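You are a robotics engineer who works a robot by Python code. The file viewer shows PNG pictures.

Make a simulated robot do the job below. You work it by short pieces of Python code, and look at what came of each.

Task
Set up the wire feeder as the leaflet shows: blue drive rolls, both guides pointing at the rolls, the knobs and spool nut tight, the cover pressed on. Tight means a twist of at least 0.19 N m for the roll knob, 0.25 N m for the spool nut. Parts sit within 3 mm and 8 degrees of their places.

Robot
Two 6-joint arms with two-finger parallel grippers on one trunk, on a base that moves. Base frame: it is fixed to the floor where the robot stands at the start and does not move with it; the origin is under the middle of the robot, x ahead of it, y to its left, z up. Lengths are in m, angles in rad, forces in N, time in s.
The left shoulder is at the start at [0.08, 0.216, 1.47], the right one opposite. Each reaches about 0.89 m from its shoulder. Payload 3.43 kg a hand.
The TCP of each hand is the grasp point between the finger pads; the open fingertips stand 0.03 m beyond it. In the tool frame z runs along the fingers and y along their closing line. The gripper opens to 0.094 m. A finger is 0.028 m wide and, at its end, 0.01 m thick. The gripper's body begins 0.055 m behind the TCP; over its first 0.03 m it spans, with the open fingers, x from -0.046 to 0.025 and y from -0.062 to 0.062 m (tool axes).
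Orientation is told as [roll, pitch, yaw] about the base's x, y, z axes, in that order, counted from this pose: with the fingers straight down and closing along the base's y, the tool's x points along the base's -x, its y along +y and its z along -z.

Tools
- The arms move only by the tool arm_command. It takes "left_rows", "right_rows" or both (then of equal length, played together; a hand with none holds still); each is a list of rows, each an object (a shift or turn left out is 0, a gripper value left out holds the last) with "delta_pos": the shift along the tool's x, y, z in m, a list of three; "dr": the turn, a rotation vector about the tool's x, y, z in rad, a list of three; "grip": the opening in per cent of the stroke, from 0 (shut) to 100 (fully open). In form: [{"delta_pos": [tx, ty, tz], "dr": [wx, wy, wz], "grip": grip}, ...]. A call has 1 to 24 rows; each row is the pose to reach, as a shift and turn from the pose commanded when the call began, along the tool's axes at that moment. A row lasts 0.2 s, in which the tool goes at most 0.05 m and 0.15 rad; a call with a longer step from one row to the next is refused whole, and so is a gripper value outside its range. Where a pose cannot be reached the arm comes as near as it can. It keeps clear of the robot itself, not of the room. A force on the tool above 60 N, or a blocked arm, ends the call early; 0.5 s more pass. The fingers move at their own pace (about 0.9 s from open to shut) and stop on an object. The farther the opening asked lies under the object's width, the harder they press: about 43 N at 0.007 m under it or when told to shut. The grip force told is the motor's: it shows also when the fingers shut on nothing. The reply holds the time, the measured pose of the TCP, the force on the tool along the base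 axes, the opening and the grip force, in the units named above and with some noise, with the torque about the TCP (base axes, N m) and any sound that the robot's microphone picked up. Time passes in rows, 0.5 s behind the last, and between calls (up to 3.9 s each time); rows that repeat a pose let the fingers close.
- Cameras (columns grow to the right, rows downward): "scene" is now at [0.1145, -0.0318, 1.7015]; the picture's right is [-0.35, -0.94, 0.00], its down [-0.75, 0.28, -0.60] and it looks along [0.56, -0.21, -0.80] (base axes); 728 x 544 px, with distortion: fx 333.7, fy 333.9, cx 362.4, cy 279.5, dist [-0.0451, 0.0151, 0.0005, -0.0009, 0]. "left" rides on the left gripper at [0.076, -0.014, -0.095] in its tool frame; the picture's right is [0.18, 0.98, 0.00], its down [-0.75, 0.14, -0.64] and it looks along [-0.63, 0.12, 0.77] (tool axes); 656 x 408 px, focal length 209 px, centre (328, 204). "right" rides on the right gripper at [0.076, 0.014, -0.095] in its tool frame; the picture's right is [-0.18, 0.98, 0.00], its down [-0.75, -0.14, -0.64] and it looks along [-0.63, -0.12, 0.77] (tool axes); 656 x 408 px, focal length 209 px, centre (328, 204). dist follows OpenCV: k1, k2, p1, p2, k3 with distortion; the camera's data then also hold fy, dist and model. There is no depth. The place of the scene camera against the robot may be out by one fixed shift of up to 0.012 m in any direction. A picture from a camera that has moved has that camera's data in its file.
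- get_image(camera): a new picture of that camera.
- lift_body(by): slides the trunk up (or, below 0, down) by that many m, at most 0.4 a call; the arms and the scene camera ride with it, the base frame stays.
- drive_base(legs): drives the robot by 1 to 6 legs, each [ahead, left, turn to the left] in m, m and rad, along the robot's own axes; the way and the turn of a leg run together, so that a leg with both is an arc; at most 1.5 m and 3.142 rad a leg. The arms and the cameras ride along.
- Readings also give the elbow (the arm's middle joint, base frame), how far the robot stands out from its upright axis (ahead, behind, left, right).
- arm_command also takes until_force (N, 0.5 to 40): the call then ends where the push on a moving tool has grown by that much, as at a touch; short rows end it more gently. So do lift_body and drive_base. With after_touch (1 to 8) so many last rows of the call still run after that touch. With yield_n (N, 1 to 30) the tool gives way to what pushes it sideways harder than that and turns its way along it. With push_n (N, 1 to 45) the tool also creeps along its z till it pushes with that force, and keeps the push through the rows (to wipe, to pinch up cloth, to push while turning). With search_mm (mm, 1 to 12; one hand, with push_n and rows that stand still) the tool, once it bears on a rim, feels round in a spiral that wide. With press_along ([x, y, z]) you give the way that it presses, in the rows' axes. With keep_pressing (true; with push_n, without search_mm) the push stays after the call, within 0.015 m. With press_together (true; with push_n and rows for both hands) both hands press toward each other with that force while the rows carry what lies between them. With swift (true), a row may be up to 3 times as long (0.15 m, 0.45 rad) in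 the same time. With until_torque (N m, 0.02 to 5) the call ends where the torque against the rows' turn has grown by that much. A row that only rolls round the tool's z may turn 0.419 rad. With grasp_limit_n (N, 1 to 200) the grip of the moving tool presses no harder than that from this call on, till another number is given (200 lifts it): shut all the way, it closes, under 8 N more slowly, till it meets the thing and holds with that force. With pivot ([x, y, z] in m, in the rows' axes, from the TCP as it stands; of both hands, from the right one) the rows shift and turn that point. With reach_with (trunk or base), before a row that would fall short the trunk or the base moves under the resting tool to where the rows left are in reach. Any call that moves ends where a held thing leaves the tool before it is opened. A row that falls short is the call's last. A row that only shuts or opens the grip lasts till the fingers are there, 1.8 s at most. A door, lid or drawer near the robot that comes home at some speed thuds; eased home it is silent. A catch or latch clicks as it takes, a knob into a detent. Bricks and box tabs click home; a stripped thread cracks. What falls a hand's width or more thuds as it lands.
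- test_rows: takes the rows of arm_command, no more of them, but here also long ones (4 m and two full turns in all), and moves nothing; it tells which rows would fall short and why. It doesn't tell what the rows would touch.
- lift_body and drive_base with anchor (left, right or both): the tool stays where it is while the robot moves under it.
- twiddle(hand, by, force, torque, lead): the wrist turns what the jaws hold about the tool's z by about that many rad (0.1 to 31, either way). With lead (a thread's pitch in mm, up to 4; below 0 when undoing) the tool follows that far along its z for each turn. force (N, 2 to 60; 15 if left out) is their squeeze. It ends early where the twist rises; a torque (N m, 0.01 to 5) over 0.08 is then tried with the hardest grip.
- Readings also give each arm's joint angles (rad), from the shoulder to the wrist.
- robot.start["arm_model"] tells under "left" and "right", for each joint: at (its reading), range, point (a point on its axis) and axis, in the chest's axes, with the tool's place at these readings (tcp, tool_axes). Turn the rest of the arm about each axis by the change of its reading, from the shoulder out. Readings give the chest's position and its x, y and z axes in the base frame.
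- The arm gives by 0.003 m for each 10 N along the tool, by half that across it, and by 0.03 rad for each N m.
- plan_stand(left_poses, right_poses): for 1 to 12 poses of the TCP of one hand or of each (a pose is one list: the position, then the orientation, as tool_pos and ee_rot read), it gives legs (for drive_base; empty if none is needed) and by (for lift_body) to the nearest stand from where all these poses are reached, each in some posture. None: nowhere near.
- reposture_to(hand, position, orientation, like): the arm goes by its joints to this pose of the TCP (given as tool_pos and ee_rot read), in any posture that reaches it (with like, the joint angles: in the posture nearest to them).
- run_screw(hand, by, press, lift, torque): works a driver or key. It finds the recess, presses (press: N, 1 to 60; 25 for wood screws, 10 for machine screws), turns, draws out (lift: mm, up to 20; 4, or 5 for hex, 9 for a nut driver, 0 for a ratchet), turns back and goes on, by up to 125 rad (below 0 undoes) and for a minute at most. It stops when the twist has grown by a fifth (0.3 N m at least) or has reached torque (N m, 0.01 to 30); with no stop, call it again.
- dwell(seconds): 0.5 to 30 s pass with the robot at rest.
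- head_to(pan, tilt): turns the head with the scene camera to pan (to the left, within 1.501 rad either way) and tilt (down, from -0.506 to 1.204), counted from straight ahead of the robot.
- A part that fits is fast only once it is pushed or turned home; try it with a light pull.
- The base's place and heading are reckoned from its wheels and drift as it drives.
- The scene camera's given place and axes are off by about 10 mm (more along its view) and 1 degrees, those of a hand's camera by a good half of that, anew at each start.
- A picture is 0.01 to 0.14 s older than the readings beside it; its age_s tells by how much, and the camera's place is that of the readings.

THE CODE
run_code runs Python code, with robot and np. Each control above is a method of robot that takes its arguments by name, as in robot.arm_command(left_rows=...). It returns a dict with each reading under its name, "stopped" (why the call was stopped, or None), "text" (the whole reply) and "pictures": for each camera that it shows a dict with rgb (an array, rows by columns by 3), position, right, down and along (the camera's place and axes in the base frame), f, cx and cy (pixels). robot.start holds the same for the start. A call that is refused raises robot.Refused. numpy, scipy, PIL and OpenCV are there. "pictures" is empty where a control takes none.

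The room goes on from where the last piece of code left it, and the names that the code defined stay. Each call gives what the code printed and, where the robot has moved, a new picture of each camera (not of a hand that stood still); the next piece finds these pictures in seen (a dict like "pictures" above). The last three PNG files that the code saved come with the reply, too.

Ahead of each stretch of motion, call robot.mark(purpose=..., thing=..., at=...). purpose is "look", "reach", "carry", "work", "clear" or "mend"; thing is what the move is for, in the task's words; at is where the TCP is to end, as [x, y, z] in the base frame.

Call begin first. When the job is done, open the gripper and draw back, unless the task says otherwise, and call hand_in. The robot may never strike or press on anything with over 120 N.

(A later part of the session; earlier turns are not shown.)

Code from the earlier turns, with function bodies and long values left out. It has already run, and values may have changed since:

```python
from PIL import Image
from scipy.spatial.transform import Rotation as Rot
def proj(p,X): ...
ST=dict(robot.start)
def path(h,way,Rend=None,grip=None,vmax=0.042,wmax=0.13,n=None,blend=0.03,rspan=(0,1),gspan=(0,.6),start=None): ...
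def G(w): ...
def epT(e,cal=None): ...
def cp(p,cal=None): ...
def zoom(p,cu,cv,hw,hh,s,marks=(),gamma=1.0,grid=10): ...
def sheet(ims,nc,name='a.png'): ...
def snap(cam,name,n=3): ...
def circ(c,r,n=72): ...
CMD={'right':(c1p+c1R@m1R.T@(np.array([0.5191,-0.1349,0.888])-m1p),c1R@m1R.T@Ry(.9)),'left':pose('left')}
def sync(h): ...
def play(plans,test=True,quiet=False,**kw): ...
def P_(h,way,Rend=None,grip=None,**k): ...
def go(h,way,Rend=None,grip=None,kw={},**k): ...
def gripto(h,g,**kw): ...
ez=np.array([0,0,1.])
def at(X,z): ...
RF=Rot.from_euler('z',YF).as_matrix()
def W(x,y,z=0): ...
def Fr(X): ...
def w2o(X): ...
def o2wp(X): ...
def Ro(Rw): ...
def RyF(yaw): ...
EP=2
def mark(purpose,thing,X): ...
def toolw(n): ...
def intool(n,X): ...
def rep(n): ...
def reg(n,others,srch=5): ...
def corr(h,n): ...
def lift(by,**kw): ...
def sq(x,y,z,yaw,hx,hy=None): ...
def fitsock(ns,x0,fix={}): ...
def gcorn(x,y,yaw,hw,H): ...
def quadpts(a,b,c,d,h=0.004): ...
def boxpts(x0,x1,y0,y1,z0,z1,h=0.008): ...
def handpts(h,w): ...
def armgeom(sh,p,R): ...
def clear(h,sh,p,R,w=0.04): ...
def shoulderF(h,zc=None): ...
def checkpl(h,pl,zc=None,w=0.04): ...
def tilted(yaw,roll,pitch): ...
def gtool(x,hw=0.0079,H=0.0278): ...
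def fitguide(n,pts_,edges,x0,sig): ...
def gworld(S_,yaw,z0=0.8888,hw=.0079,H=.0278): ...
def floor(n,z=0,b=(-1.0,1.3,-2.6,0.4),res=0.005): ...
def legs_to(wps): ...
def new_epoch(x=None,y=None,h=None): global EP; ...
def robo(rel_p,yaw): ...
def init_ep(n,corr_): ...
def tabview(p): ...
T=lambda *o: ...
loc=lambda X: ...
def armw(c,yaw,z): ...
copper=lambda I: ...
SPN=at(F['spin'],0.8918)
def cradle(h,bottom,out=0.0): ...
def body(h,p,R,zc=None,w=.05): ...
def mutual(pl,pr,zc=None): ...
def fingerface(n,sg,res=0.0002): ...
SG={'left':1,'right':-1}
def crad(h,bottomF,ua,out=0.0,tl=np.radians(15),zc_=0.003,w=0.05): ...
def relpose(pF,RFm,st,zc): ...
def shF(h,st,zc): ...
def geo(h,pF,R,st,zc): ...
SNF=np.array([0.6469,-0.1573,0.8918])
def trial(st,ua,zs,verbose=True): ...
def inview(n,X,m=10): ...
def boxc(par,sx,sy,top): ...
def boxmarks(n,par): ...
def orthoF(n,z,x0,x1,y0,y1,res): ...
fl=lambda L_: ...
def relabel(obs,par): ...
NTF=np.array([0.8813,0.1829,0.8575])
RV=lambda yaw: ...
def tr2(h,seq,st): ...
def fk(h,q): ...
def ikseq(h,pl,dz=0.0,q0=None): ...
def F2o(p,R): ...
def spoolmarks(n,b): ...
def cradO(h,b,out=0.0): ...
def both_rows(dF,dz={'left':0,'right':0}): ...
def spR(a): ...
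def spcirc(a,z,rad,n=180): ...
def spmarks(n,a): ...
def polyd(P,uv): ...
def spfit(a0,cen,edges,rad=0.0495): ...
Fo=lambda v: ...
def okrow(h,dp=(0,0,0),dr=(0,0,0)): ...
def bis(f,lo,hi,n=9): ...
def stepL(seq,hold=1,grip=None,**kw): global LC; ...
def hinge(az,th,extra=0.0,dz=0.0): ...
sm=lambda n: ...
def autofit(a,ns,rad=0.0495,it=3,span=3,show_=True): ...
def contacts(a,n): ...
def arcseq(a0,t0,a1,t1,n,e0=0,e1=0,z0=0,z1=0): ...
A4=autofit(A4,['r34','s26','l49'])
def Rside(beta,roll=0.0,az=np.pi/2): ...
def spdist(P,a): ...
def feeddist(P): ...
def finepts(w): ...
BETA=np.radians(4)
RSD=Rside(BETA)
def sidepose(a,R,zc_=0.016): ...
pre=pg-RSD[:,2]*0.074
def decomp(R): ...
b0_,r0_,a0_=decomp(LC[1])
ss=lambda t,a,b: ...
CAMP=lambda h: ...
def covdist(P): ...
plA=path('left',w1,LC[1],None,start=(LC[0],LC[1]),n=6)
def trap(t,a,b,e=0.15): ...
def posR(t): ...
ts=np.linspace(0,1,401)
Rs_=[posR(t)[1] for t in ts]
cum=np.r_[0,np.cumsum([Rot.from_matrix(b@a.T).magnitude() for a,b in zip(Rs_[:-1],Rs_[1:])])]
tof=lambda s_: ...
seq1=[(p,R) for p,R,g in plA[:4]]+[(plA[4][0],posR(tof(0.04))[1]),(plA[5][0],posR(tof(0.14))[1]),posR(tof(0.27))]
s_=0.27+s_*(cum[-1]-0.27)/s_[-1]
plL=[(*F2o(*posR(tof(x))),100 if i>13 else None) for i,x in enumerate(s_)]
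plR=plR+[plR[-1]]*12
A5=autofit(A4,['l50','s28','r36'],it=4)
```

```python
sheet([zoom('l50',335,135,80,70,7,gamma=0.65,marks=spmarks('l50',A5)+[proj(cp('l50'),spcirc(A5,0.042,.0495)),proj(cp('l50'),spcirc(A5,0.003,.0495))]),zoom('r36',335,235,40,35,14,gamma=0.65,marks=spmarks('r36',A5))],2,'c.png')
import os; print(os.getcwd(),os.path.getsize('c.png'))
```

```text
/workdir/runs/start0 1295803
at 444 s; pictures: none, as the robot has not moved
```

View /workdir/runs/start0/c.png

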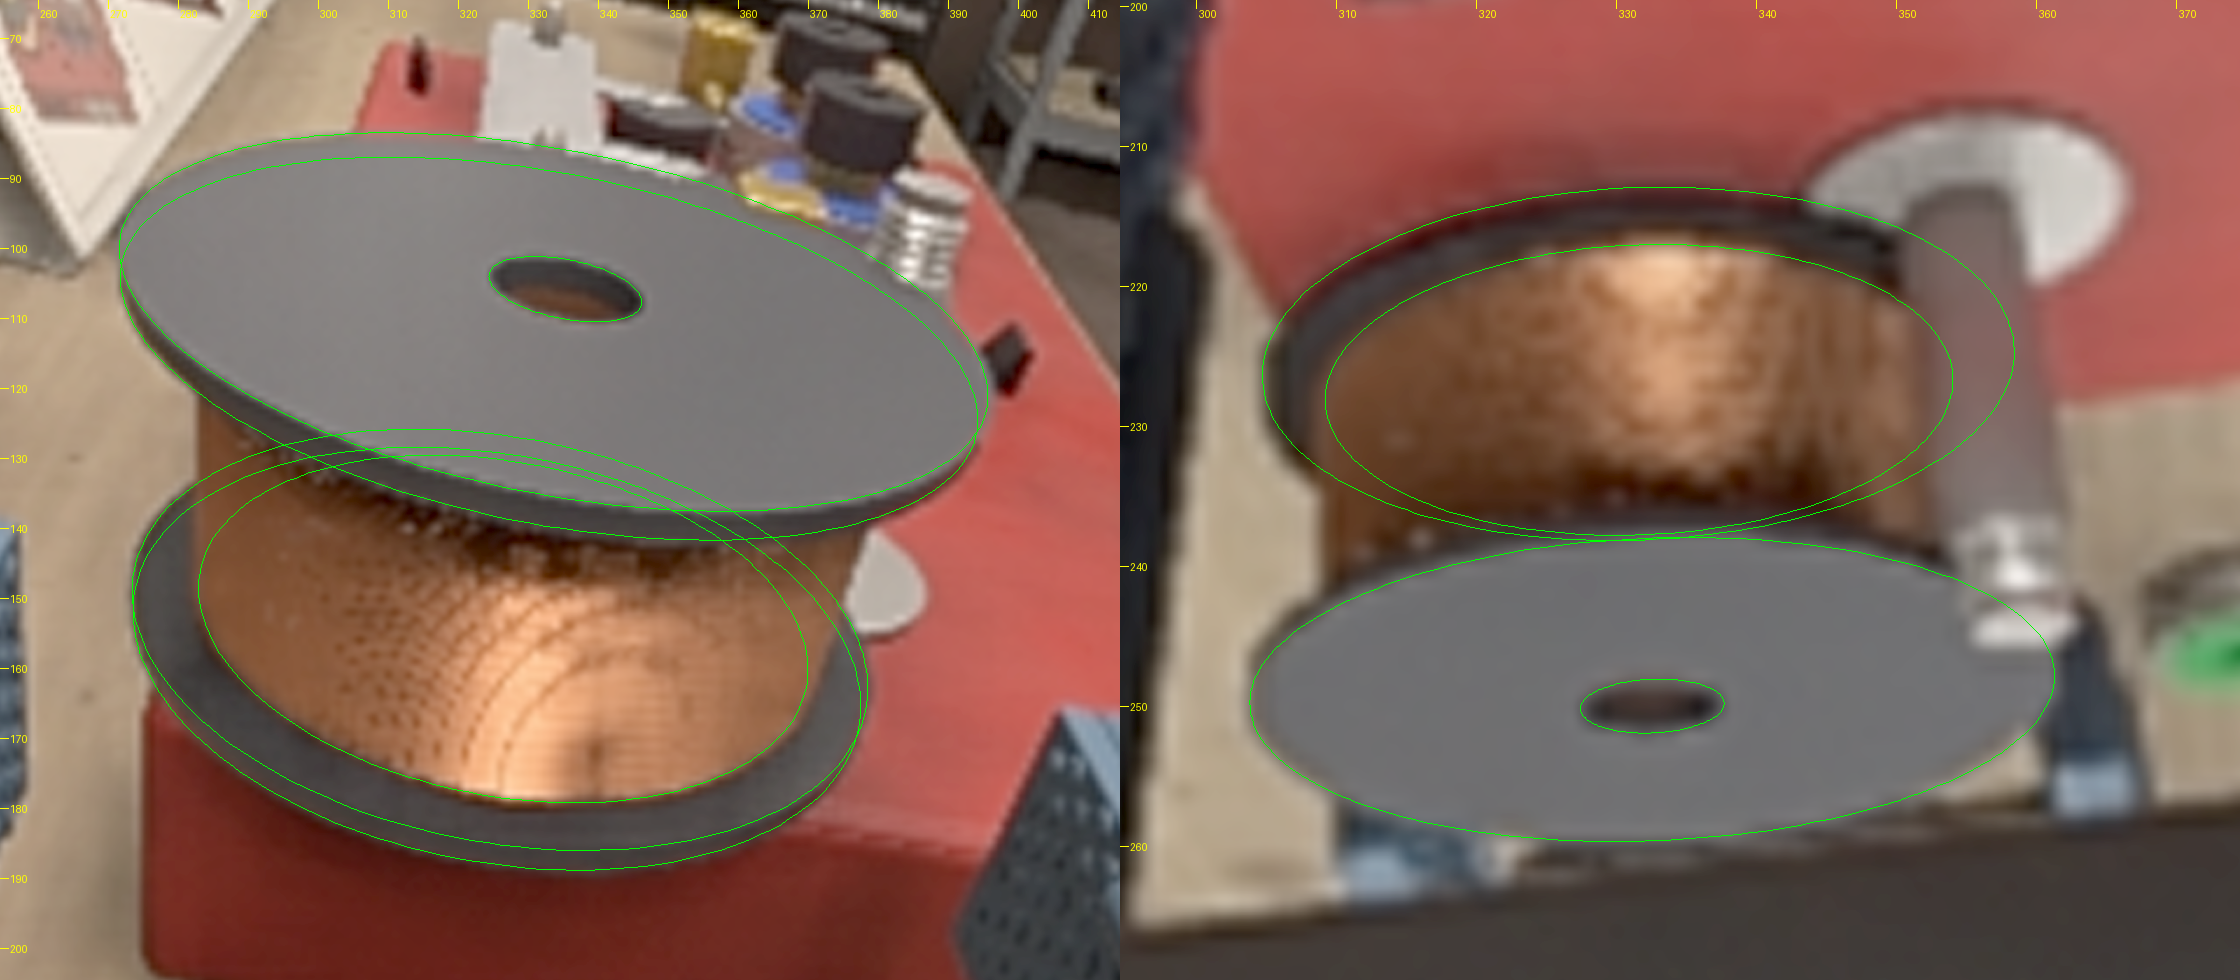

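```python
axS=(RF.T@spR(A5))[:,2]
RG=Rside(np.radians(3.2)); rl=np.arcsin(axS@RG[:,1]); RG=RG@Rot.from_euler('z',rl).as_matrix(); print(rl,axS@RG)
pg=sidepose(A5,RG,0.015); OFFL=Fr(corr('left','l50')); print(pg,geo('left',pg,RG,(0.263,-0.08,-0.013),1.496))
for t in (1,0.6,0.3,0): P=finepts(0.094)@RG.T+pg-RG[:,2]*0.074*t; print(t,round(spdist(P,A5),4),round(feeddist(P),4),np.linalg.norm(P[:,:2]-SNF[:2],axis=1).min().round(4))
mark('reach','spool',W(*pg))
pl=P_('left',[F2o(pg+OFFL-RG[:,2]*0.05,RG)[0],F2o(pg+OFFL,RG)[0]],Ro(RF@RG),None,n=14,rspan=(0,0.35))
r=play({'left':pl},until_force=5)
snap('left','l51'); reg('l51',['s19','l50','l49','l48'],6); rep('l51')
A6=autofit(A5,['l51'],it=3); tL,RL=toolw('l51'); print('core centre in tool',intool('l51',RF@A6[:3]+spR(A6)[:,2]*.0225),'axis in tool',RL.T@spR(A6)[:,2])
sheet([zoom('l51',335,170,130,90,6,gamma=0.65,marks=spmarks('l51',A6))],1,'a.png')
```

```text
-0.030596073185589635 [ 0.9967 -0.0001 -0.0809]
[ 0.6922 -0.1099  0.9145] (np.float64(0.668), np.float64(1.45), array([0.203, 0.203, 1.154]))
1 0.0246 0.035 0.0905
0.6 0.0068 0.0133 0.061
0.3 0.0055 0.0116 0.0388
0 0.0038 0.0102 0.0167
t 447.7 stopped: None
  left pos [0.6785, -0.3098, 0.9155] rot [0.548, 1.504, 1.819] F [-0.4, 0.5, 0.2] T [0.04, -0.02, -0.06] w 0.094 grip 0.1 q [-0.112, 0.253, 0.0, 0.639, 1.599, -1.445, 0.929]
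  base [0.2752, -0.1562, -0.303] chest [0.2769, -0.1561, 1.4962]
  > left joints allow a turn about the tool's z of: [3.84, -2.094]
l51 matches [35, 39, 19, 31] corr [ 0.0005  0.0006  0.0004  0.0014 -0.0019 -0.0005] zt 0.8402
l51 tool F [ 0.6923 -0.1096  0.9153] rpy F [0.5584 1.5053 2.1228]
spool [ 0.6916 -0.1247  0.8921 -0.024   0.0277] tilt 2.1 az -139 n 49 med 0.22
core centre in tool [[ 0.0002 -0.0001  0.0146]] axis in tool [ 0.9968  0.0071 -0.0796]
at 448 s; pictures: scene, left, a.png
```

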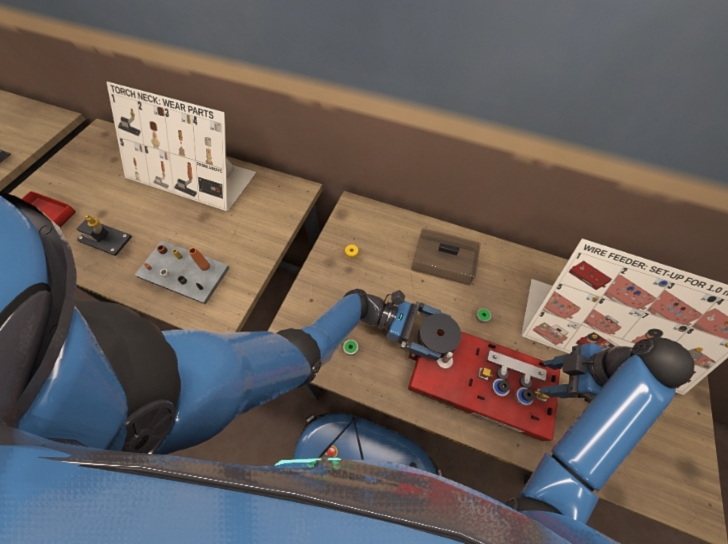

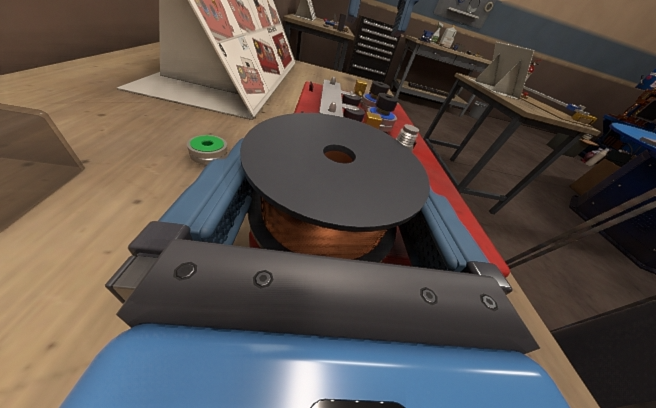

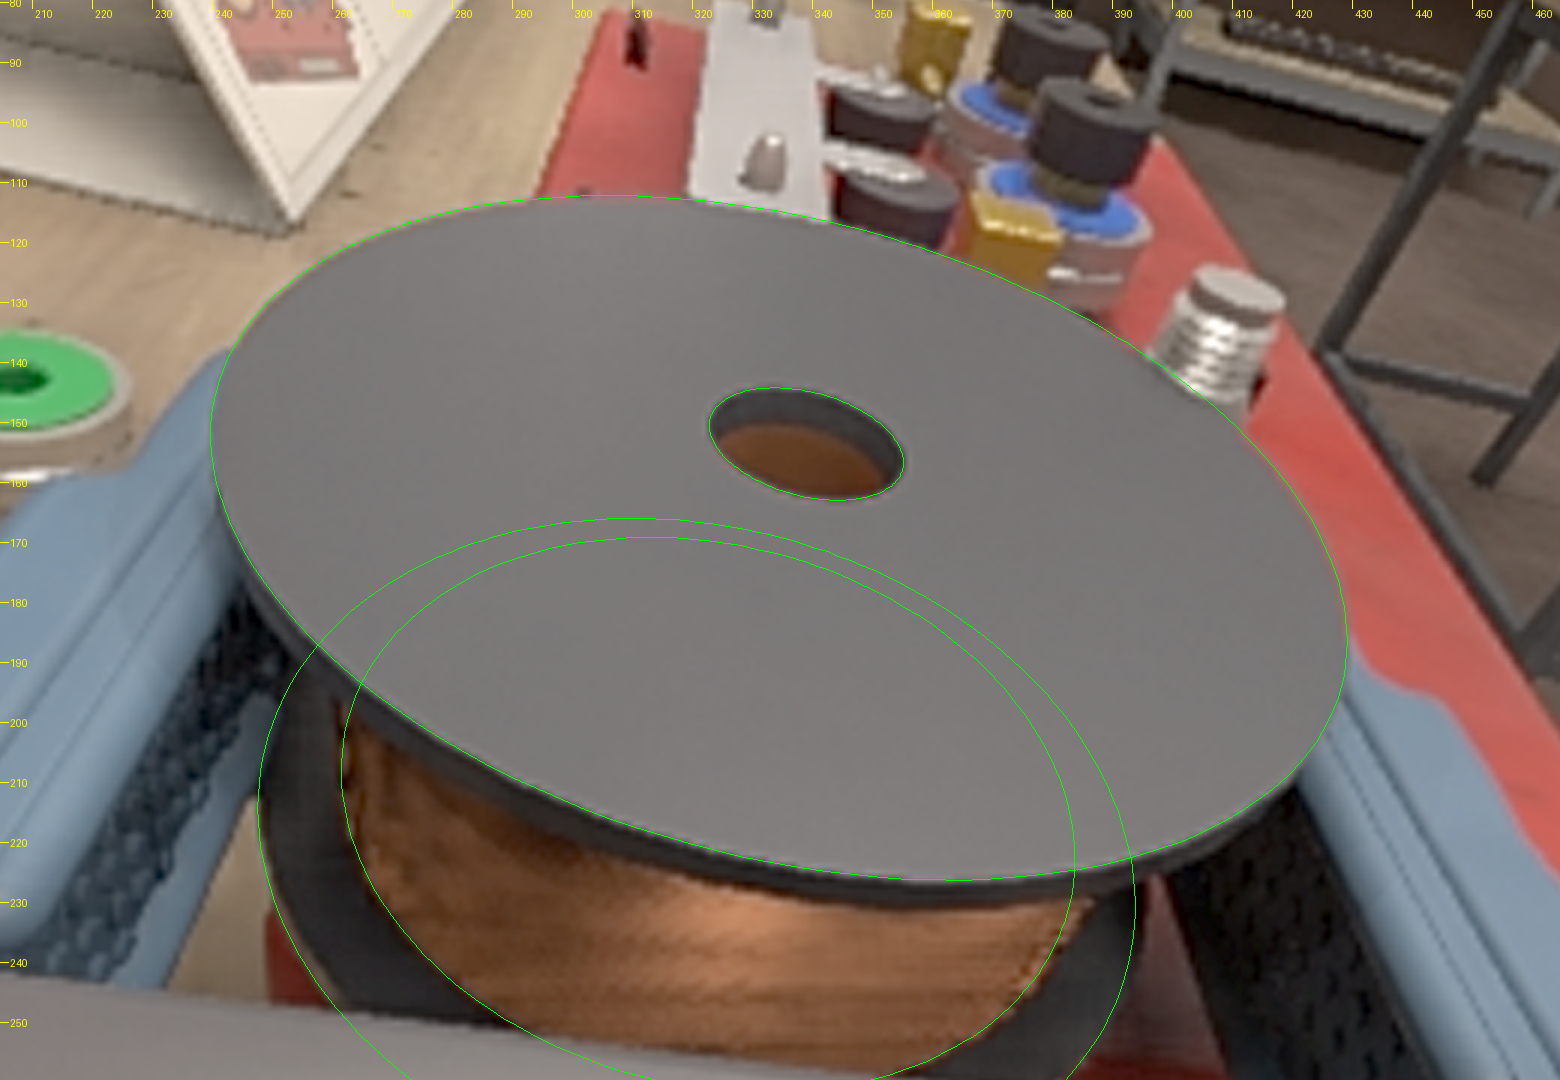

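```python
r=gripto('left',0,grasp_limit_n=200)
if 0.076<r['left_width']<0.086 and r['left_finger_force']>30:
    mark('carry','spool',W(*(SNF+[0,0.015,0.0235])))
    p0=CMD['left'][0]; dO=lambda v:epT(EP)[0].T@(RF@np.array(v))
    Rlev=Rot.from_rotvec(np.cross(axS,ez)).as_matrix()@RG
    r=go('left',[p0+dO([0.002,0.002,0.008]),p0+dO([0.004,0.003,0.035]),p0+dO([0.0,0.0,0.069])],Ro(RF@Rlev),None,n=10,rspan=(0.15,0.8))
snap('left','l52'); snap('right','r37'); snap('scene','s29')
```

```text
t 449.2 stopped: None
  left pos [0.6785, -0.3098, 0.915] rot [0.559, 1.5, 1.832] F [-0.3, 0.4, 0.6] T [0.05, 0.0, 0.02] w 0.0832 grip 42.9 q [-0.112, 0.253, 0.0, 0.641, 1.597, -1.443, 0.93]
  base [0.2752, -0.1562, -0.303] chest [0.2788, -0.155, 1.4961]
  > left joints allow a turn about the tool's z of: [3.84, -2.094]
t 451.8 stopped: None
  left pos [0.6804, -0.3102, 0.9839] rot [0.074, 1.487, 1.348] F [-0.4, -0.1, -10.1] T [0.14, -0.05, -0.01] w 0.0832 grip 43.1 q [-0.113, 0.068, 0.0, 1.182, 1.529, -1.433, 1.262]
  base [0.2752, -0.1562, -0.303] chest [0.2778, -0.1562, 1.4972]
  > left joints allow a turn about the tool's z of: [4.189, -1.745]
at 452 s; pictures: scene, left
```

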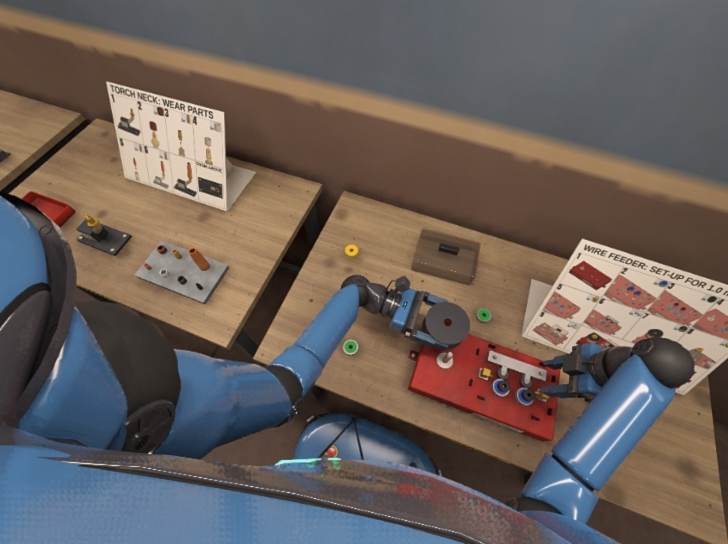

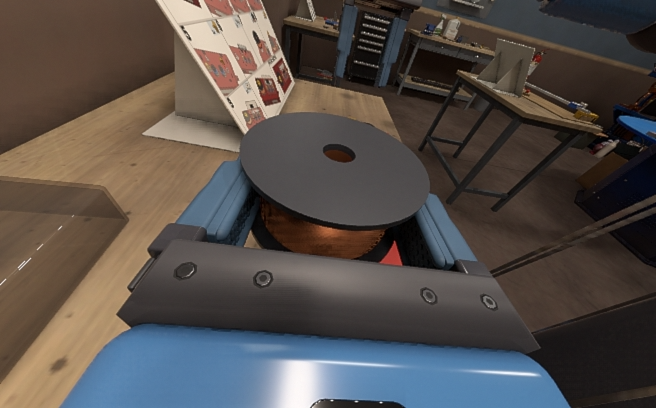

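```python
reg('s29',['s19','s26','s28'],6); reg('l52',['s19','l50','l51'],6); rep('l52')
def ride(a,n0,n1):
    (t0,R0_),(t1,R1_)=toolw(n0),toolw(n1); D=R1_@R0_.T; b=Fr(t1+D@(RF@a[:3]-t0)); ax=RF.T@D@spR(a)[:,2]; rv=np.cross(ez,ax); return np.r_[b,rv[:2]]
A7=autofit(ride(A6,'l51','l52'),['l52'],it=3); print('axis in tool',toolw('l52')[1].T@spR(A7)[:,2],intool('l52',RF@A7[:3]))
A7b=autofit(A7,['l52','s29'],it=3); print(Fr(corr('left','l52')))
sheet([zoom('l52',335,170,110,90,5,gamma=0.65,marks=spmarks('l52',A7b)),zoom('s29',445,335,36,36,12,gamma=0.65,marks=spmarks('s29',A7b)+[proj(cp('s29'),circ(SPN,.02))])],2,'a.png')
im=Image.open('a.png'); im.crop((0,0,1964,900)).save('a.png')
```

```text
s29 matches [107, 111, 119] corr [-0.0002 -0.0001  0.0002  0.0002 -0.0002  0.0003] zt 0.8402
l52 matches [42, 18, 39] corr [ 0.0001 -0.0001 -0.0001  0.0015 -0.0006 -0.0005] zt 0.8402
l52 tool F [ 0.6935 -0.1099  0.9847] rpy F [0.0828 1.4881 1.6469]
spool [ 0.6937 -0.1238  0.9619  0.0088  0.002 ] tilt 0.5 az 103 n 59 med 0.04
axis in tool [ 0.9973  0.0048 -0.0736] [[-0.0216 -0.0005  0.0157]]
spool [ 0.6935 -0.125   0.9614  0.003   0.0028] tilt 0.2 az 133 n 135 med 0.25
[ 0.0002 -0.001   0.001 ]
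at 452 s; pictures: a.png
```

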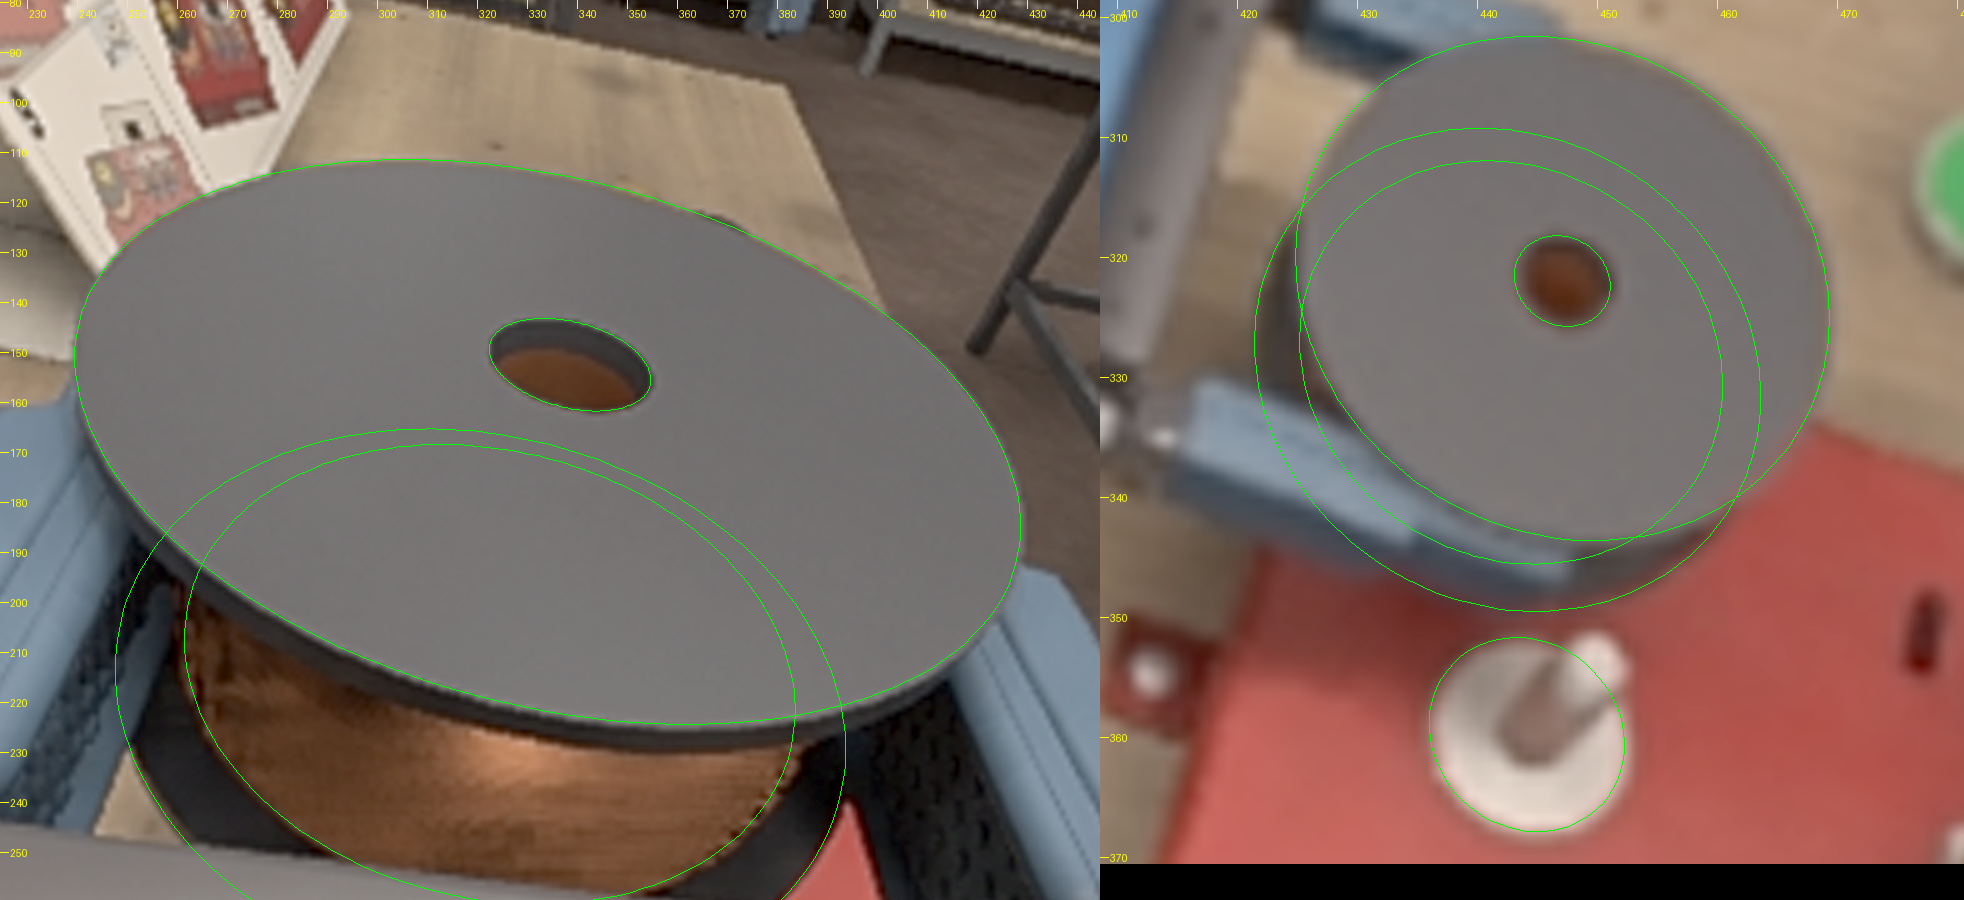

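```python
b=np.array([0.6936,-0.1246,0.9615]); p0=CMD['left'][0]
r=go('left',[p0+dO(at(SNF,0.9605)-b)*0.75,p0+dO(at(SNF,0.953)-b)],CMD['left'][1],None,n=8)
snap('left','l53'); snap('right','r38'); snap('scene','s30')
reg('s30',['s19','s28','s29'],6); reg('l53',['s19','l50','l51','l52'],6); reg('r38',['r36','r24','l39','s19'],6); rep('l53')
A8=autofit(ride(A7b,'l52','l53'),['l53'],it=3); A8b=autofit(A8,['l53','s30','r38'],it=3); print(SNF)
axm=lambda n:[proj(cp(n),circ(SPN,.02)),proj(cp(n),np.array([SPN,at(SPN,1.0)]))]
sheet([zoom('r38',355,250,40,45,11,gamma=0.65,marks=spmarks('r38',A8b)+axm('r38')),zoom('s30',452,345,36,36,12,gamma=0.65,marks=spmarks('s30',A8b)+axm('s30'))],2,'a.png')
```

```text
t 453.8 stopped: None
  left pos [0.6249, -0.3277, 0.9757] rot [0.054, 1.49, 1.328] F [-0.2, 0.0, -8.9] T [0.15, -0.03, -0.01] w 0.0832 grip 42.6 q [-0.239, -0.042, 0.0, 1.272, 1.576, -1.312, 1.244]
  base [0.2752, -0.1562, -0.303] chest [0.2776, -0.1561, 1.4972]
  > left joints allow a turn about the tool's z of: [4.189, -1.745]
s30 matches [82, 107, 110] corr [ 0.0001 -0.      0.0001  0.0003 -0.0004  0.0004] zt 0.8402
l53 matches [37, 28, 35, 28] corr [-0.0004  0.0001 -0.0004 -0.0011 -0.0023  0.0001] zt 0.8402
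r38 matches [41, 11, 9, 11] corr [ 0.0002  0.0005  0.0002 -0.0003  0.0006  0.0012] zt 0.8402
l53 tool F [ 0.6448 -0.1432  0.9757] rpy F [0.056  1.4917 1.6209]
spool [ 0.6451 -0.1573  0.9529  0.0052 -0.0016] tilt 0.3 az 72 n 56 med 0.01
spool [ 0.6451 -0.1584  0.9524  0.0002 -0.0011] tilt 0.1 az 10 n 146 med 0.26
[ 0.6469 -0.1573  0.8918]
at 454 s; pictures: scene, left, a.png
```

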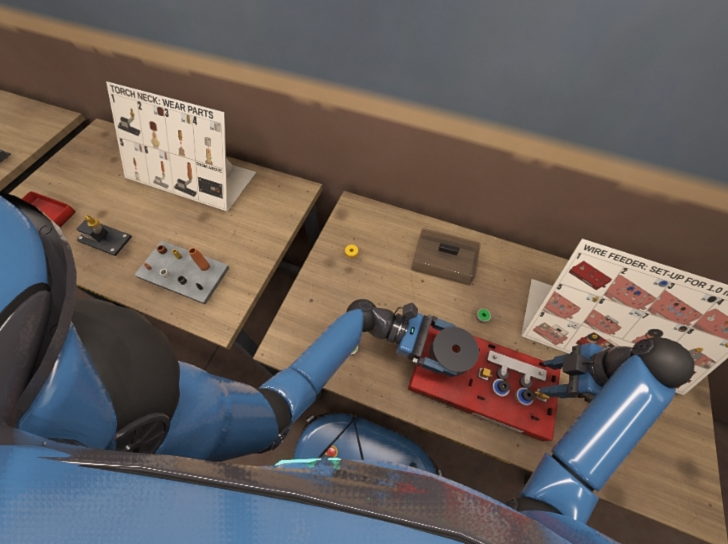

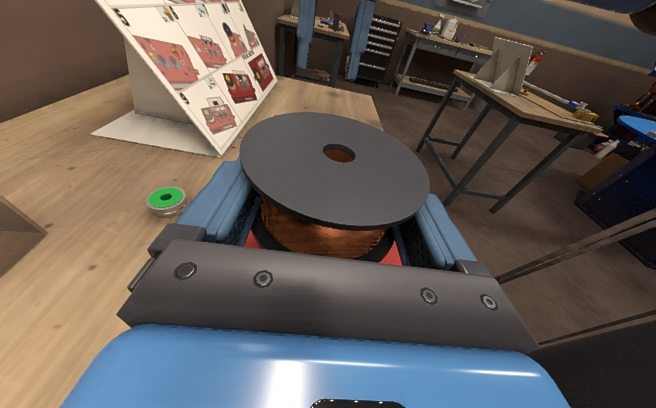

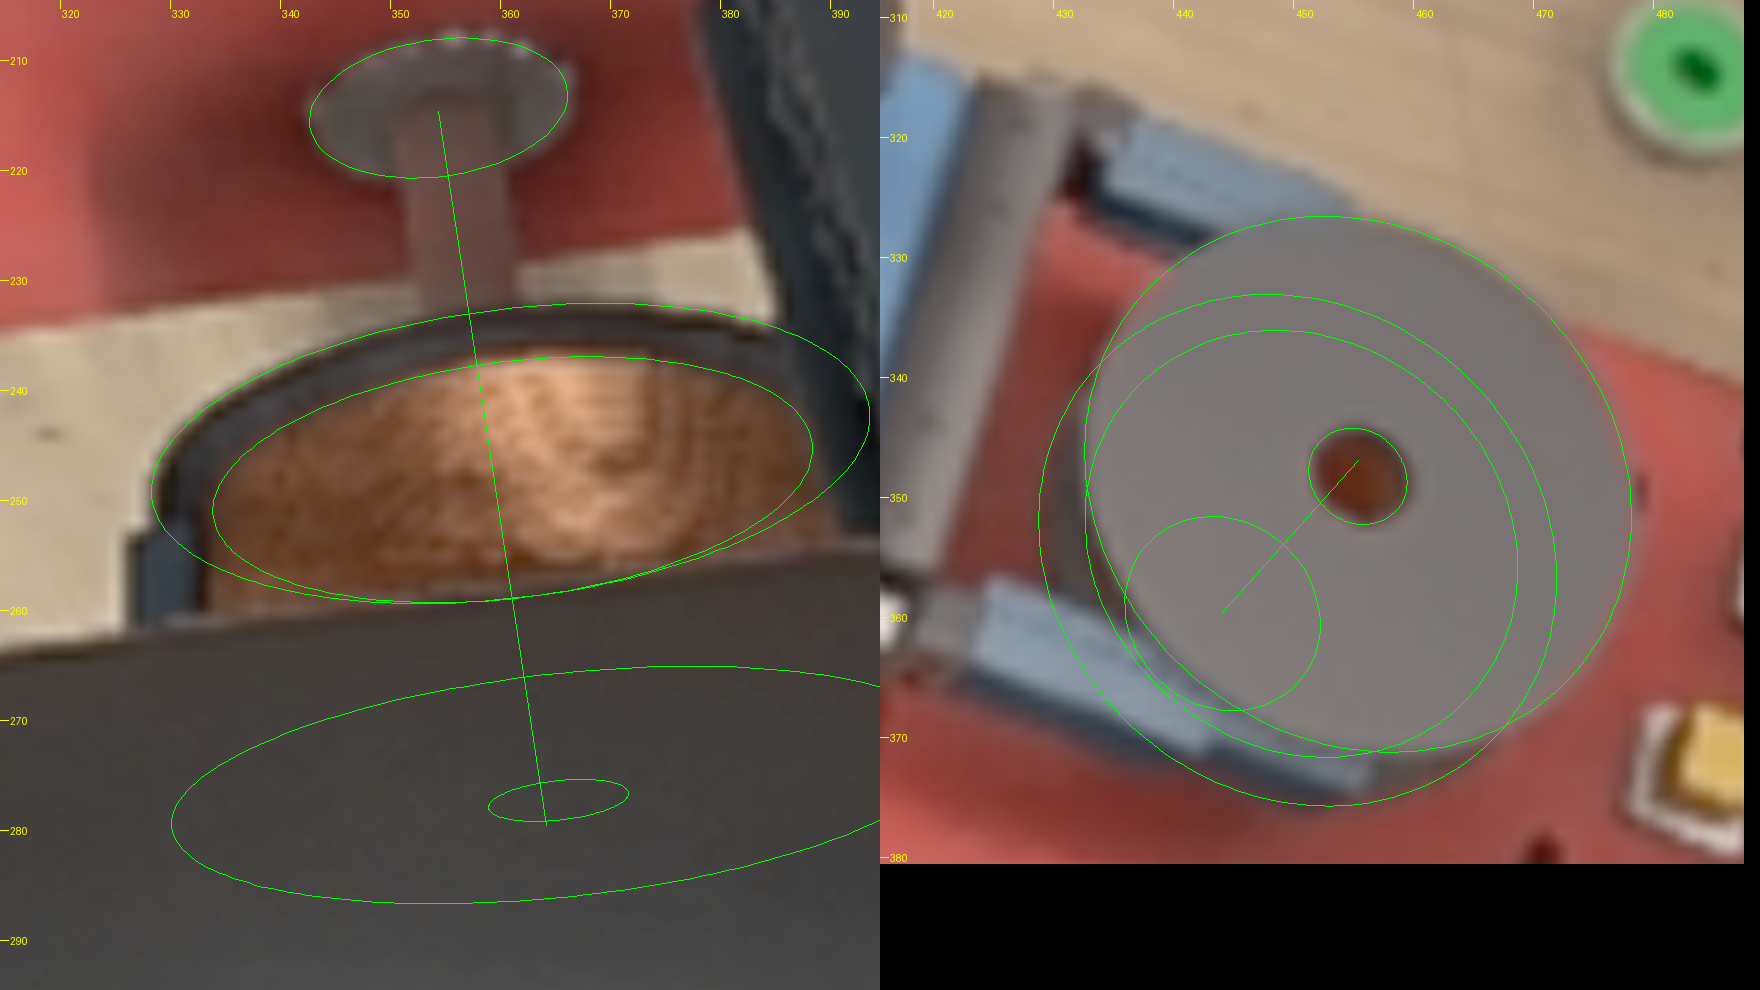

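```python
p0=CMD['left'][0]; R0c=CMD['left'][1]; dxy=np.array([0.0016,0.0006,0])
zs=np.r_[-0.001,-0.003,np.arange(-0.007,-0.058,-0.0045),-0.059,-0.061,-0.063,-0.065]
pl=[(p0+dO(dxy*(0.7 if i==0 else 1)+[0,0,z]),R0c,None) for i,z in enumerate(zs)]
r=play({'left':pl},until_force=7)
print(Fo(r['left_contact_force']),'bottom z about',r['left_tool_pos'][2]-0.9757+0.9525)
snap('left','l54'); snap('right','r39'); snap('scene','s31')
```

```text
(resynced left)
t 457.9 stopped: stopped in row 18 (left hand): the force on the tool changed by as much as was asked; the commanded pose now lies on the row's line, as far along as the tool got
  left pos [0.625, -0.327, 0.9162] rot [0.076, 1.491, 1.35] F [-3.3, -0.7, -8.7] T [0.06, 0.05, -0.04] w 0.0832 grip 43.1 q [-0.234, 0.082, 0.0, 0.904, 1.637, -1.33, 0.993]
  base [0.2752, -0.1562, -0.303] chest [0.2775, -0.1559, 1.4972]
  > left joints allow a turn about the tool's z of: [4.014, -1.92]
[-2.9581 -1.6216 -8.7   ] bottom z about 0.893
at 458 s; pictures: scene, left
```

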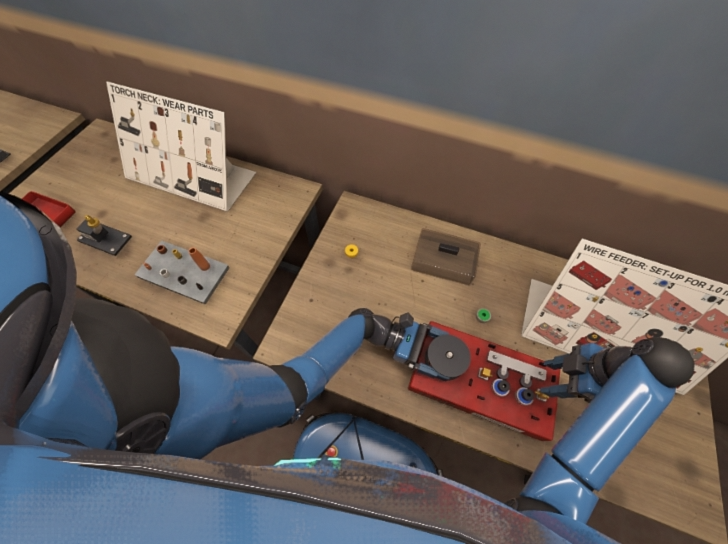

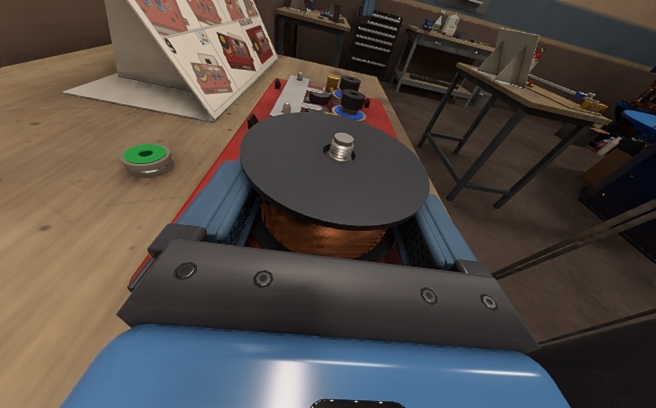

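```python
p0=CMD['left'][0]; R0c=CMD['left'][1]
mark('work','spool',W(*(SNF+[0,0.015,0.0235])))
r=play({'left':[(p0+dO([0,0,z]),R0c,None) for z in (-0.0015,-0.003,-0.004,-0.004)]})
print(Fo(r['left_contact_force']),'bottom z about',r['left_tool_pos'][2]-0.9757+0.9525)
snap('left','l55'); reg('l55',['s19','l50','l51','l53'],6); A9=autofit(ride(A8b,'l53','l55'),['l55'],it=3)
snap('right','r39')
sheet([zoom('l55',340,150,50,40,10,gamma=0.65,marks=spmarks('l55',A9)),zoom('r39',355,235,45,40,10,gamma=0.65,marks=spmarks('r38',np.r_[SNF,0,0]))],2,'a.png')
```

```text
t 458.8 stopped: None
  left pos [0.6251, -0.3269, 0.9161] rot [0.083, 1.494, 1.357] F [-4.0, 2.2, 5.4] T [0.22, 0.09, -0.06] w 0.0832 grip 42.7 q [-0.234, 0.089, 0.0, 0.892, 1.641, -1.332, 0.988]
  base [0.2751, -0.1562, -0.303] chest [0.2757, -0.1543, 1.4979]
  > left joints allow a turn about the tool's z of: [3.84, -1.92]
[-4.4644  0.9535  5.4   ] bottom z about 0.8929
l55 matches [31, 29, 27, 28] corr [-0.0001  0.0008 -0.0008  0.0007 -0.0012  0.0007] zt 0.8402
spool [ 0.6467 -0.157   0.8934 -0.0018 -0.001 ] tilt 0.1 az -61 n 37 med 0.19
at 459 s; pictures: scene, a.png
```

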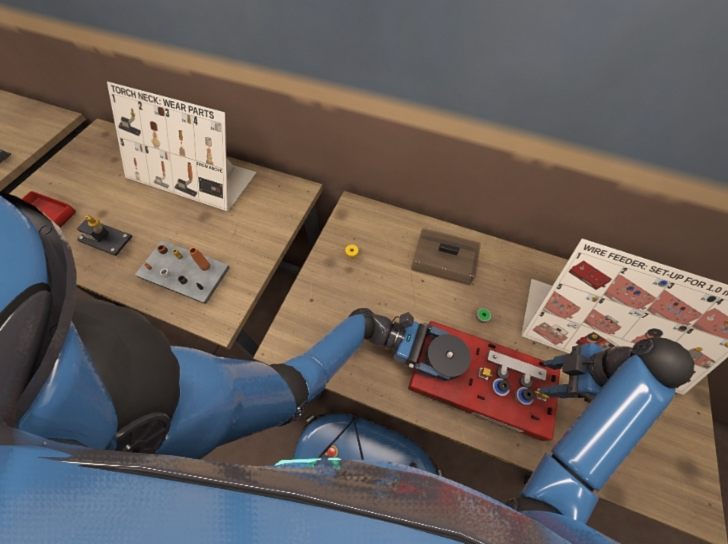

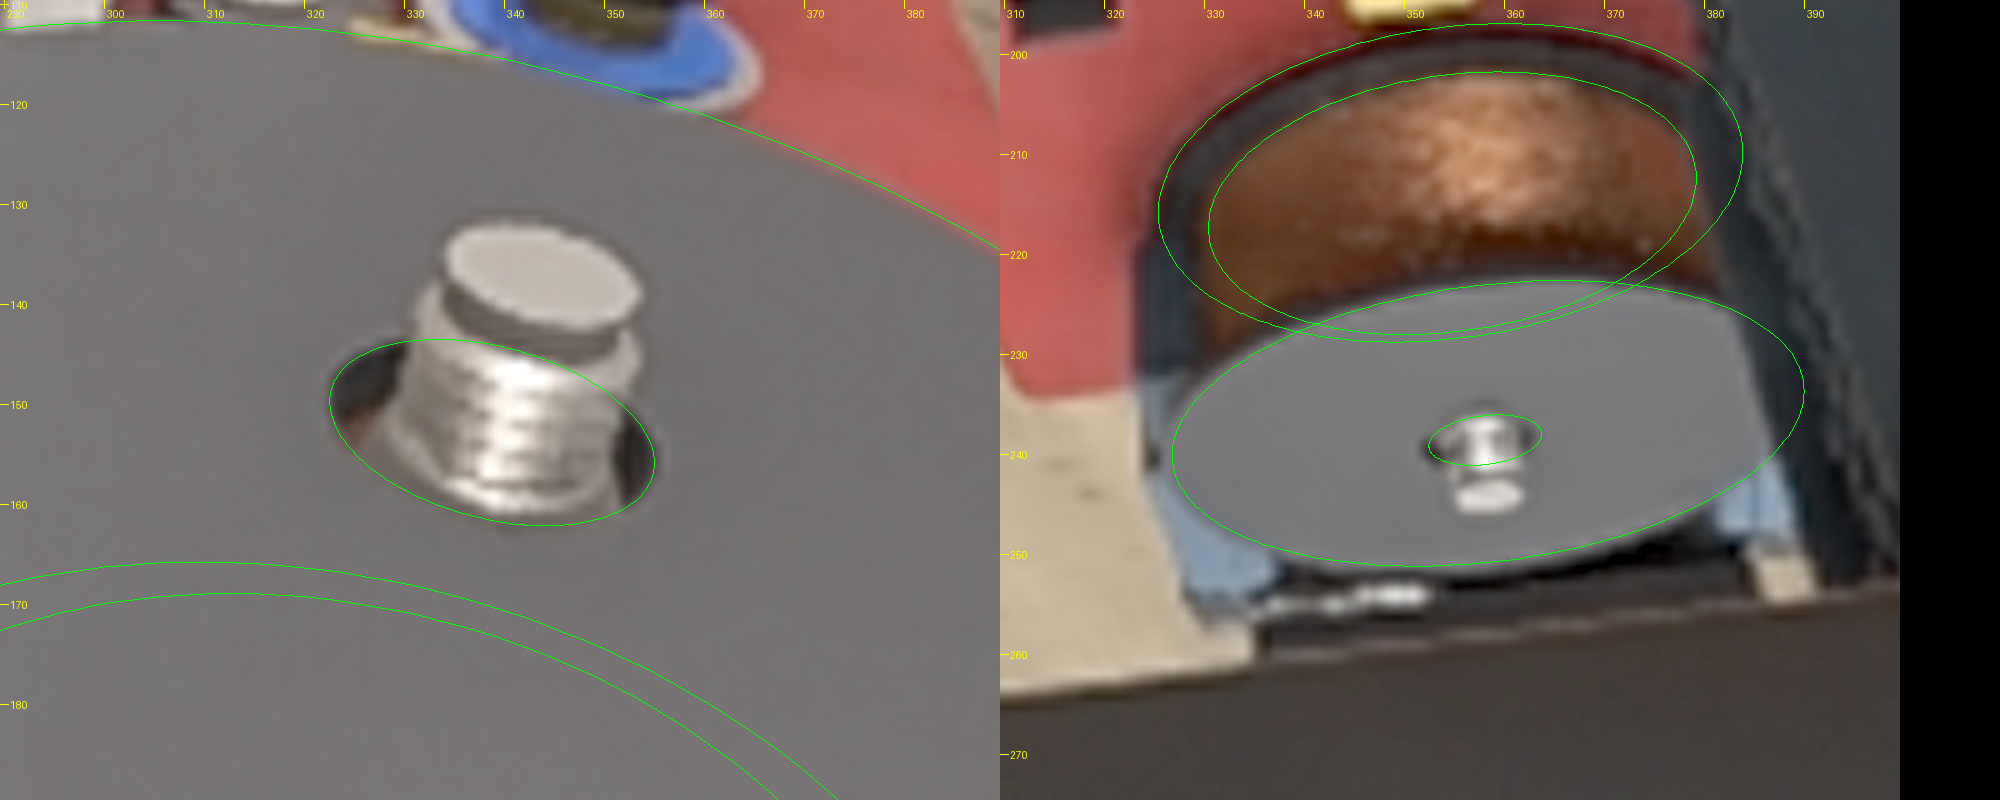

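```python
mark('clear','spool',W(0.647,-0.082,0.92))
pc=p0+dO([-0.0006,0,-0.0015])
r=play({'left':[(pc,R0c,100)]},test=False)
if r['left_width']>0.092:
    YN=np.radians(104); RN=RyF(YN)
    back=pc-R0c[:,2]*0.058
    pl=P_('left',[back,back-R0c[:,2]*0.03+dO([0.012,0,0.012]),w2o(W(0.78,0.075,0.975)),w2o(W(*at(NTF,0.945)))],Ro(RN),G(0.058),n=24,rspan=(0.2,0.93),gspan=(0.3,1))
    AS=np.r_[0.6469,-0.1573,0.893,0,0]
    for p,R,g in pl:
        P=np.vstack([finepts(0.094),CAMP('left')])@(RF.T@epT(EP)[0]@R).T+Fr(o2wp(p))
        print((round(spdist(P,AS)*1e3),round(feeddist(P)*1e3),round(covdist(P)*1e3),round((P[:,2].min()-0.84)*1e3)),end=' ')
    RR=[CMD['left'][1]]+[x[1] for x in pl]; print(max(Rot.from_matrix(RR[i+1]@RR[i].T).magnitude() for i in range(24)))
    print(ikseq('left',pl)[::3].round(2))
```

```text
t 460.3 stopped: None
  left pos [0.6259, -0.3272, 0.9148] rot [-0.022, 1.493, 1.251] F [-0.3, -0.5, -0.2] T [-0.03, 0.0, -0.03] w 0.0939 grip 0.2 q [-0.234, 0.086, 0.0, 0.895, 1.637, -1.33, 0.981]
  base [0.2752, -0.1562, -0.303] chest [0.2761, -0.1554, 1.4965]
  > left joints allow a turn about the tool's z of: [3.84, -1.92]
(4, 11, 186, 34) (5, 12, 185, 35) (7, 14, 183, 36) (12, 18, 180, 40) (21, 24, 174, 46) (30, 32, 166, 56) (39, 44, 155, 66) (50, 58, 143, 76) (62, 72, 130, 82) (76, 86, 119, 84) (91, 100, 110, 86) (107, 112, 100, 89) (123, 124, 92, 92) (141, 137, 88, 95) (159, 149, 88, 97) (177, 161, 91, 97) (195, 173, 98, 93) (214, 187, 109, 90) (233, 202, 122, 87) (251, 218, 137, 84) (269, 236, 145, 82) (287, 252, 141, 79) (301, 265, 144, 76) (307, 270, 146, 75) 0.09276806307398801
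[[-0.21  0.09  0.    0.9   1.63 -1.35  0.99  0.  ]
 [-0.04  0.05  0.    0.96  1.53 -1.49  1.03  0.  ]
 [ 0.09  0.03  0.    1.17  1.33 -1.55  1.22  0.  ]
 [ 0.14  0.05  0.    1.36  1.06 -1.58  1.44  0.  ]
 [ 0.14  0.13  0.    1.46  0.79 -1.63  1.6   0.  ]
 [ 0.12  0.23  0.    1.45  0.52 -1.68  1.69  0.  ]
 [ 0.09  0.35  0.    1.3   0.24 -1.65  1.72  0.  ]
 [ 0.07  0.5   0.    1.06 -0.   -1.56  1.75  0.  ]]
at 460 s; pictures: scene, left
```

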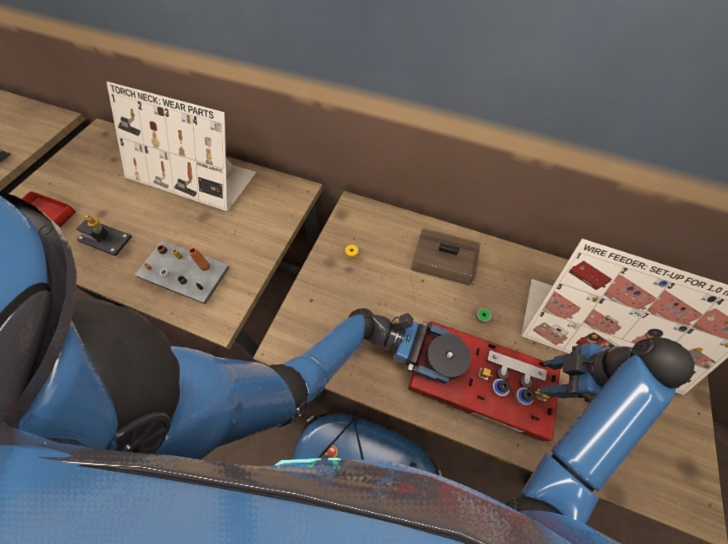

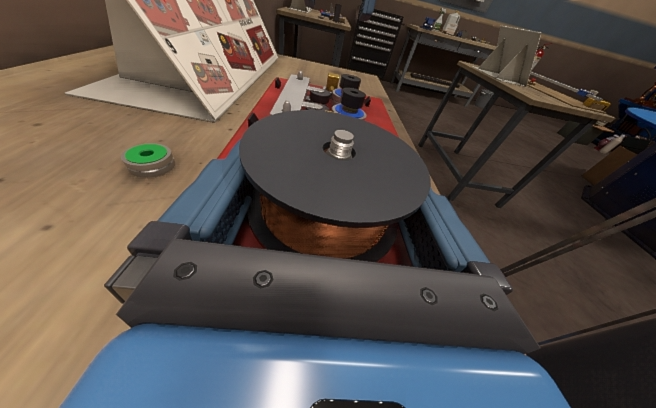

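```python
mark('reach','spool nut',W(*at(NTF,0.872)))
pl=P_('left',[back,back-R0c[:,2]*0.03+dO([0.012,0,0.012]),w2o(W(0.78,0.075,0.975)),w2o(W(*at(NTF,0.945)))],Ro(RN),G(0.058),n=20,rspan=(0.2,0.93),gspan=(0.32,1))
r=play({'left':pl})
if r and not r['stopped']:
    r=lift(-0.028)
    snap('left','l56'); snap('scene','s32'); snap('right','r40')
    reg('s32',['s19','s28','s30'],6); reg('l56',['s19','l41','l42','l43','l33','l2'],6); rep('l56'); print(Fr(corr('left','l56')))
    sheet([orthoF('l56',0.8585,0.845,0.92,0.145,0.22,0.00012),zoom('l56',330,170,110,80,4,gamma=0.8)],2,'a.png')
```

```text
t 464.8 stopped: None
  left pos [0.9432, -0.0789, 0.9476] rot [-0.002, -0.001, 1.532] F [0.2, -0.2, 0.2] T [-0.06, 0.02, -0.03] w 0.0579 grip 0.0 q [0.103, 0.548, 0.0, 0.967, -0.003, -1.513, 1.731]
  base [0.2752, -0.1562, -0.303] chest [0.2761, -0.1554, 1.4965]
  > left joints allow a turn about the tool's z of: [4.712, -1.222]
t 465.8 stopped: None
  left pos [0.9428, -0.0783, 0.9189] rot [-0.002, -0.001, 1.53] F [-0.1, 0.3, 0.0] T [-0.01, -0.01, -0.03] w 0.0579 grip 0.1 q [0.103, 0.55, 0.0, 0.958, -0.003, -1.506, 1.731]
  base [0.2752, -0.1562, -0.303] chest [0.2774, -0.1543, 1.4702]
s32 matches [102, 81, 84] corr [ 0.0001 -0.0003  0.0003 -0.     -0.0003  0.0003] zt 0.8402
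l56 matches [28, 19, 26, 34, 21, 25] corr [-0.0002 -0.0001  0.0009 -0.0007 -0.0008 -0.0001] zt 0.8403
l56 tool F [0.8788 0.1862 0.9194] rpy F [ 0.0002 -0.0019  1.825 ]
[ 0.0024 -0.0032 -0.0024]
at 466 s; pictures: scene, right, left, a.png
```

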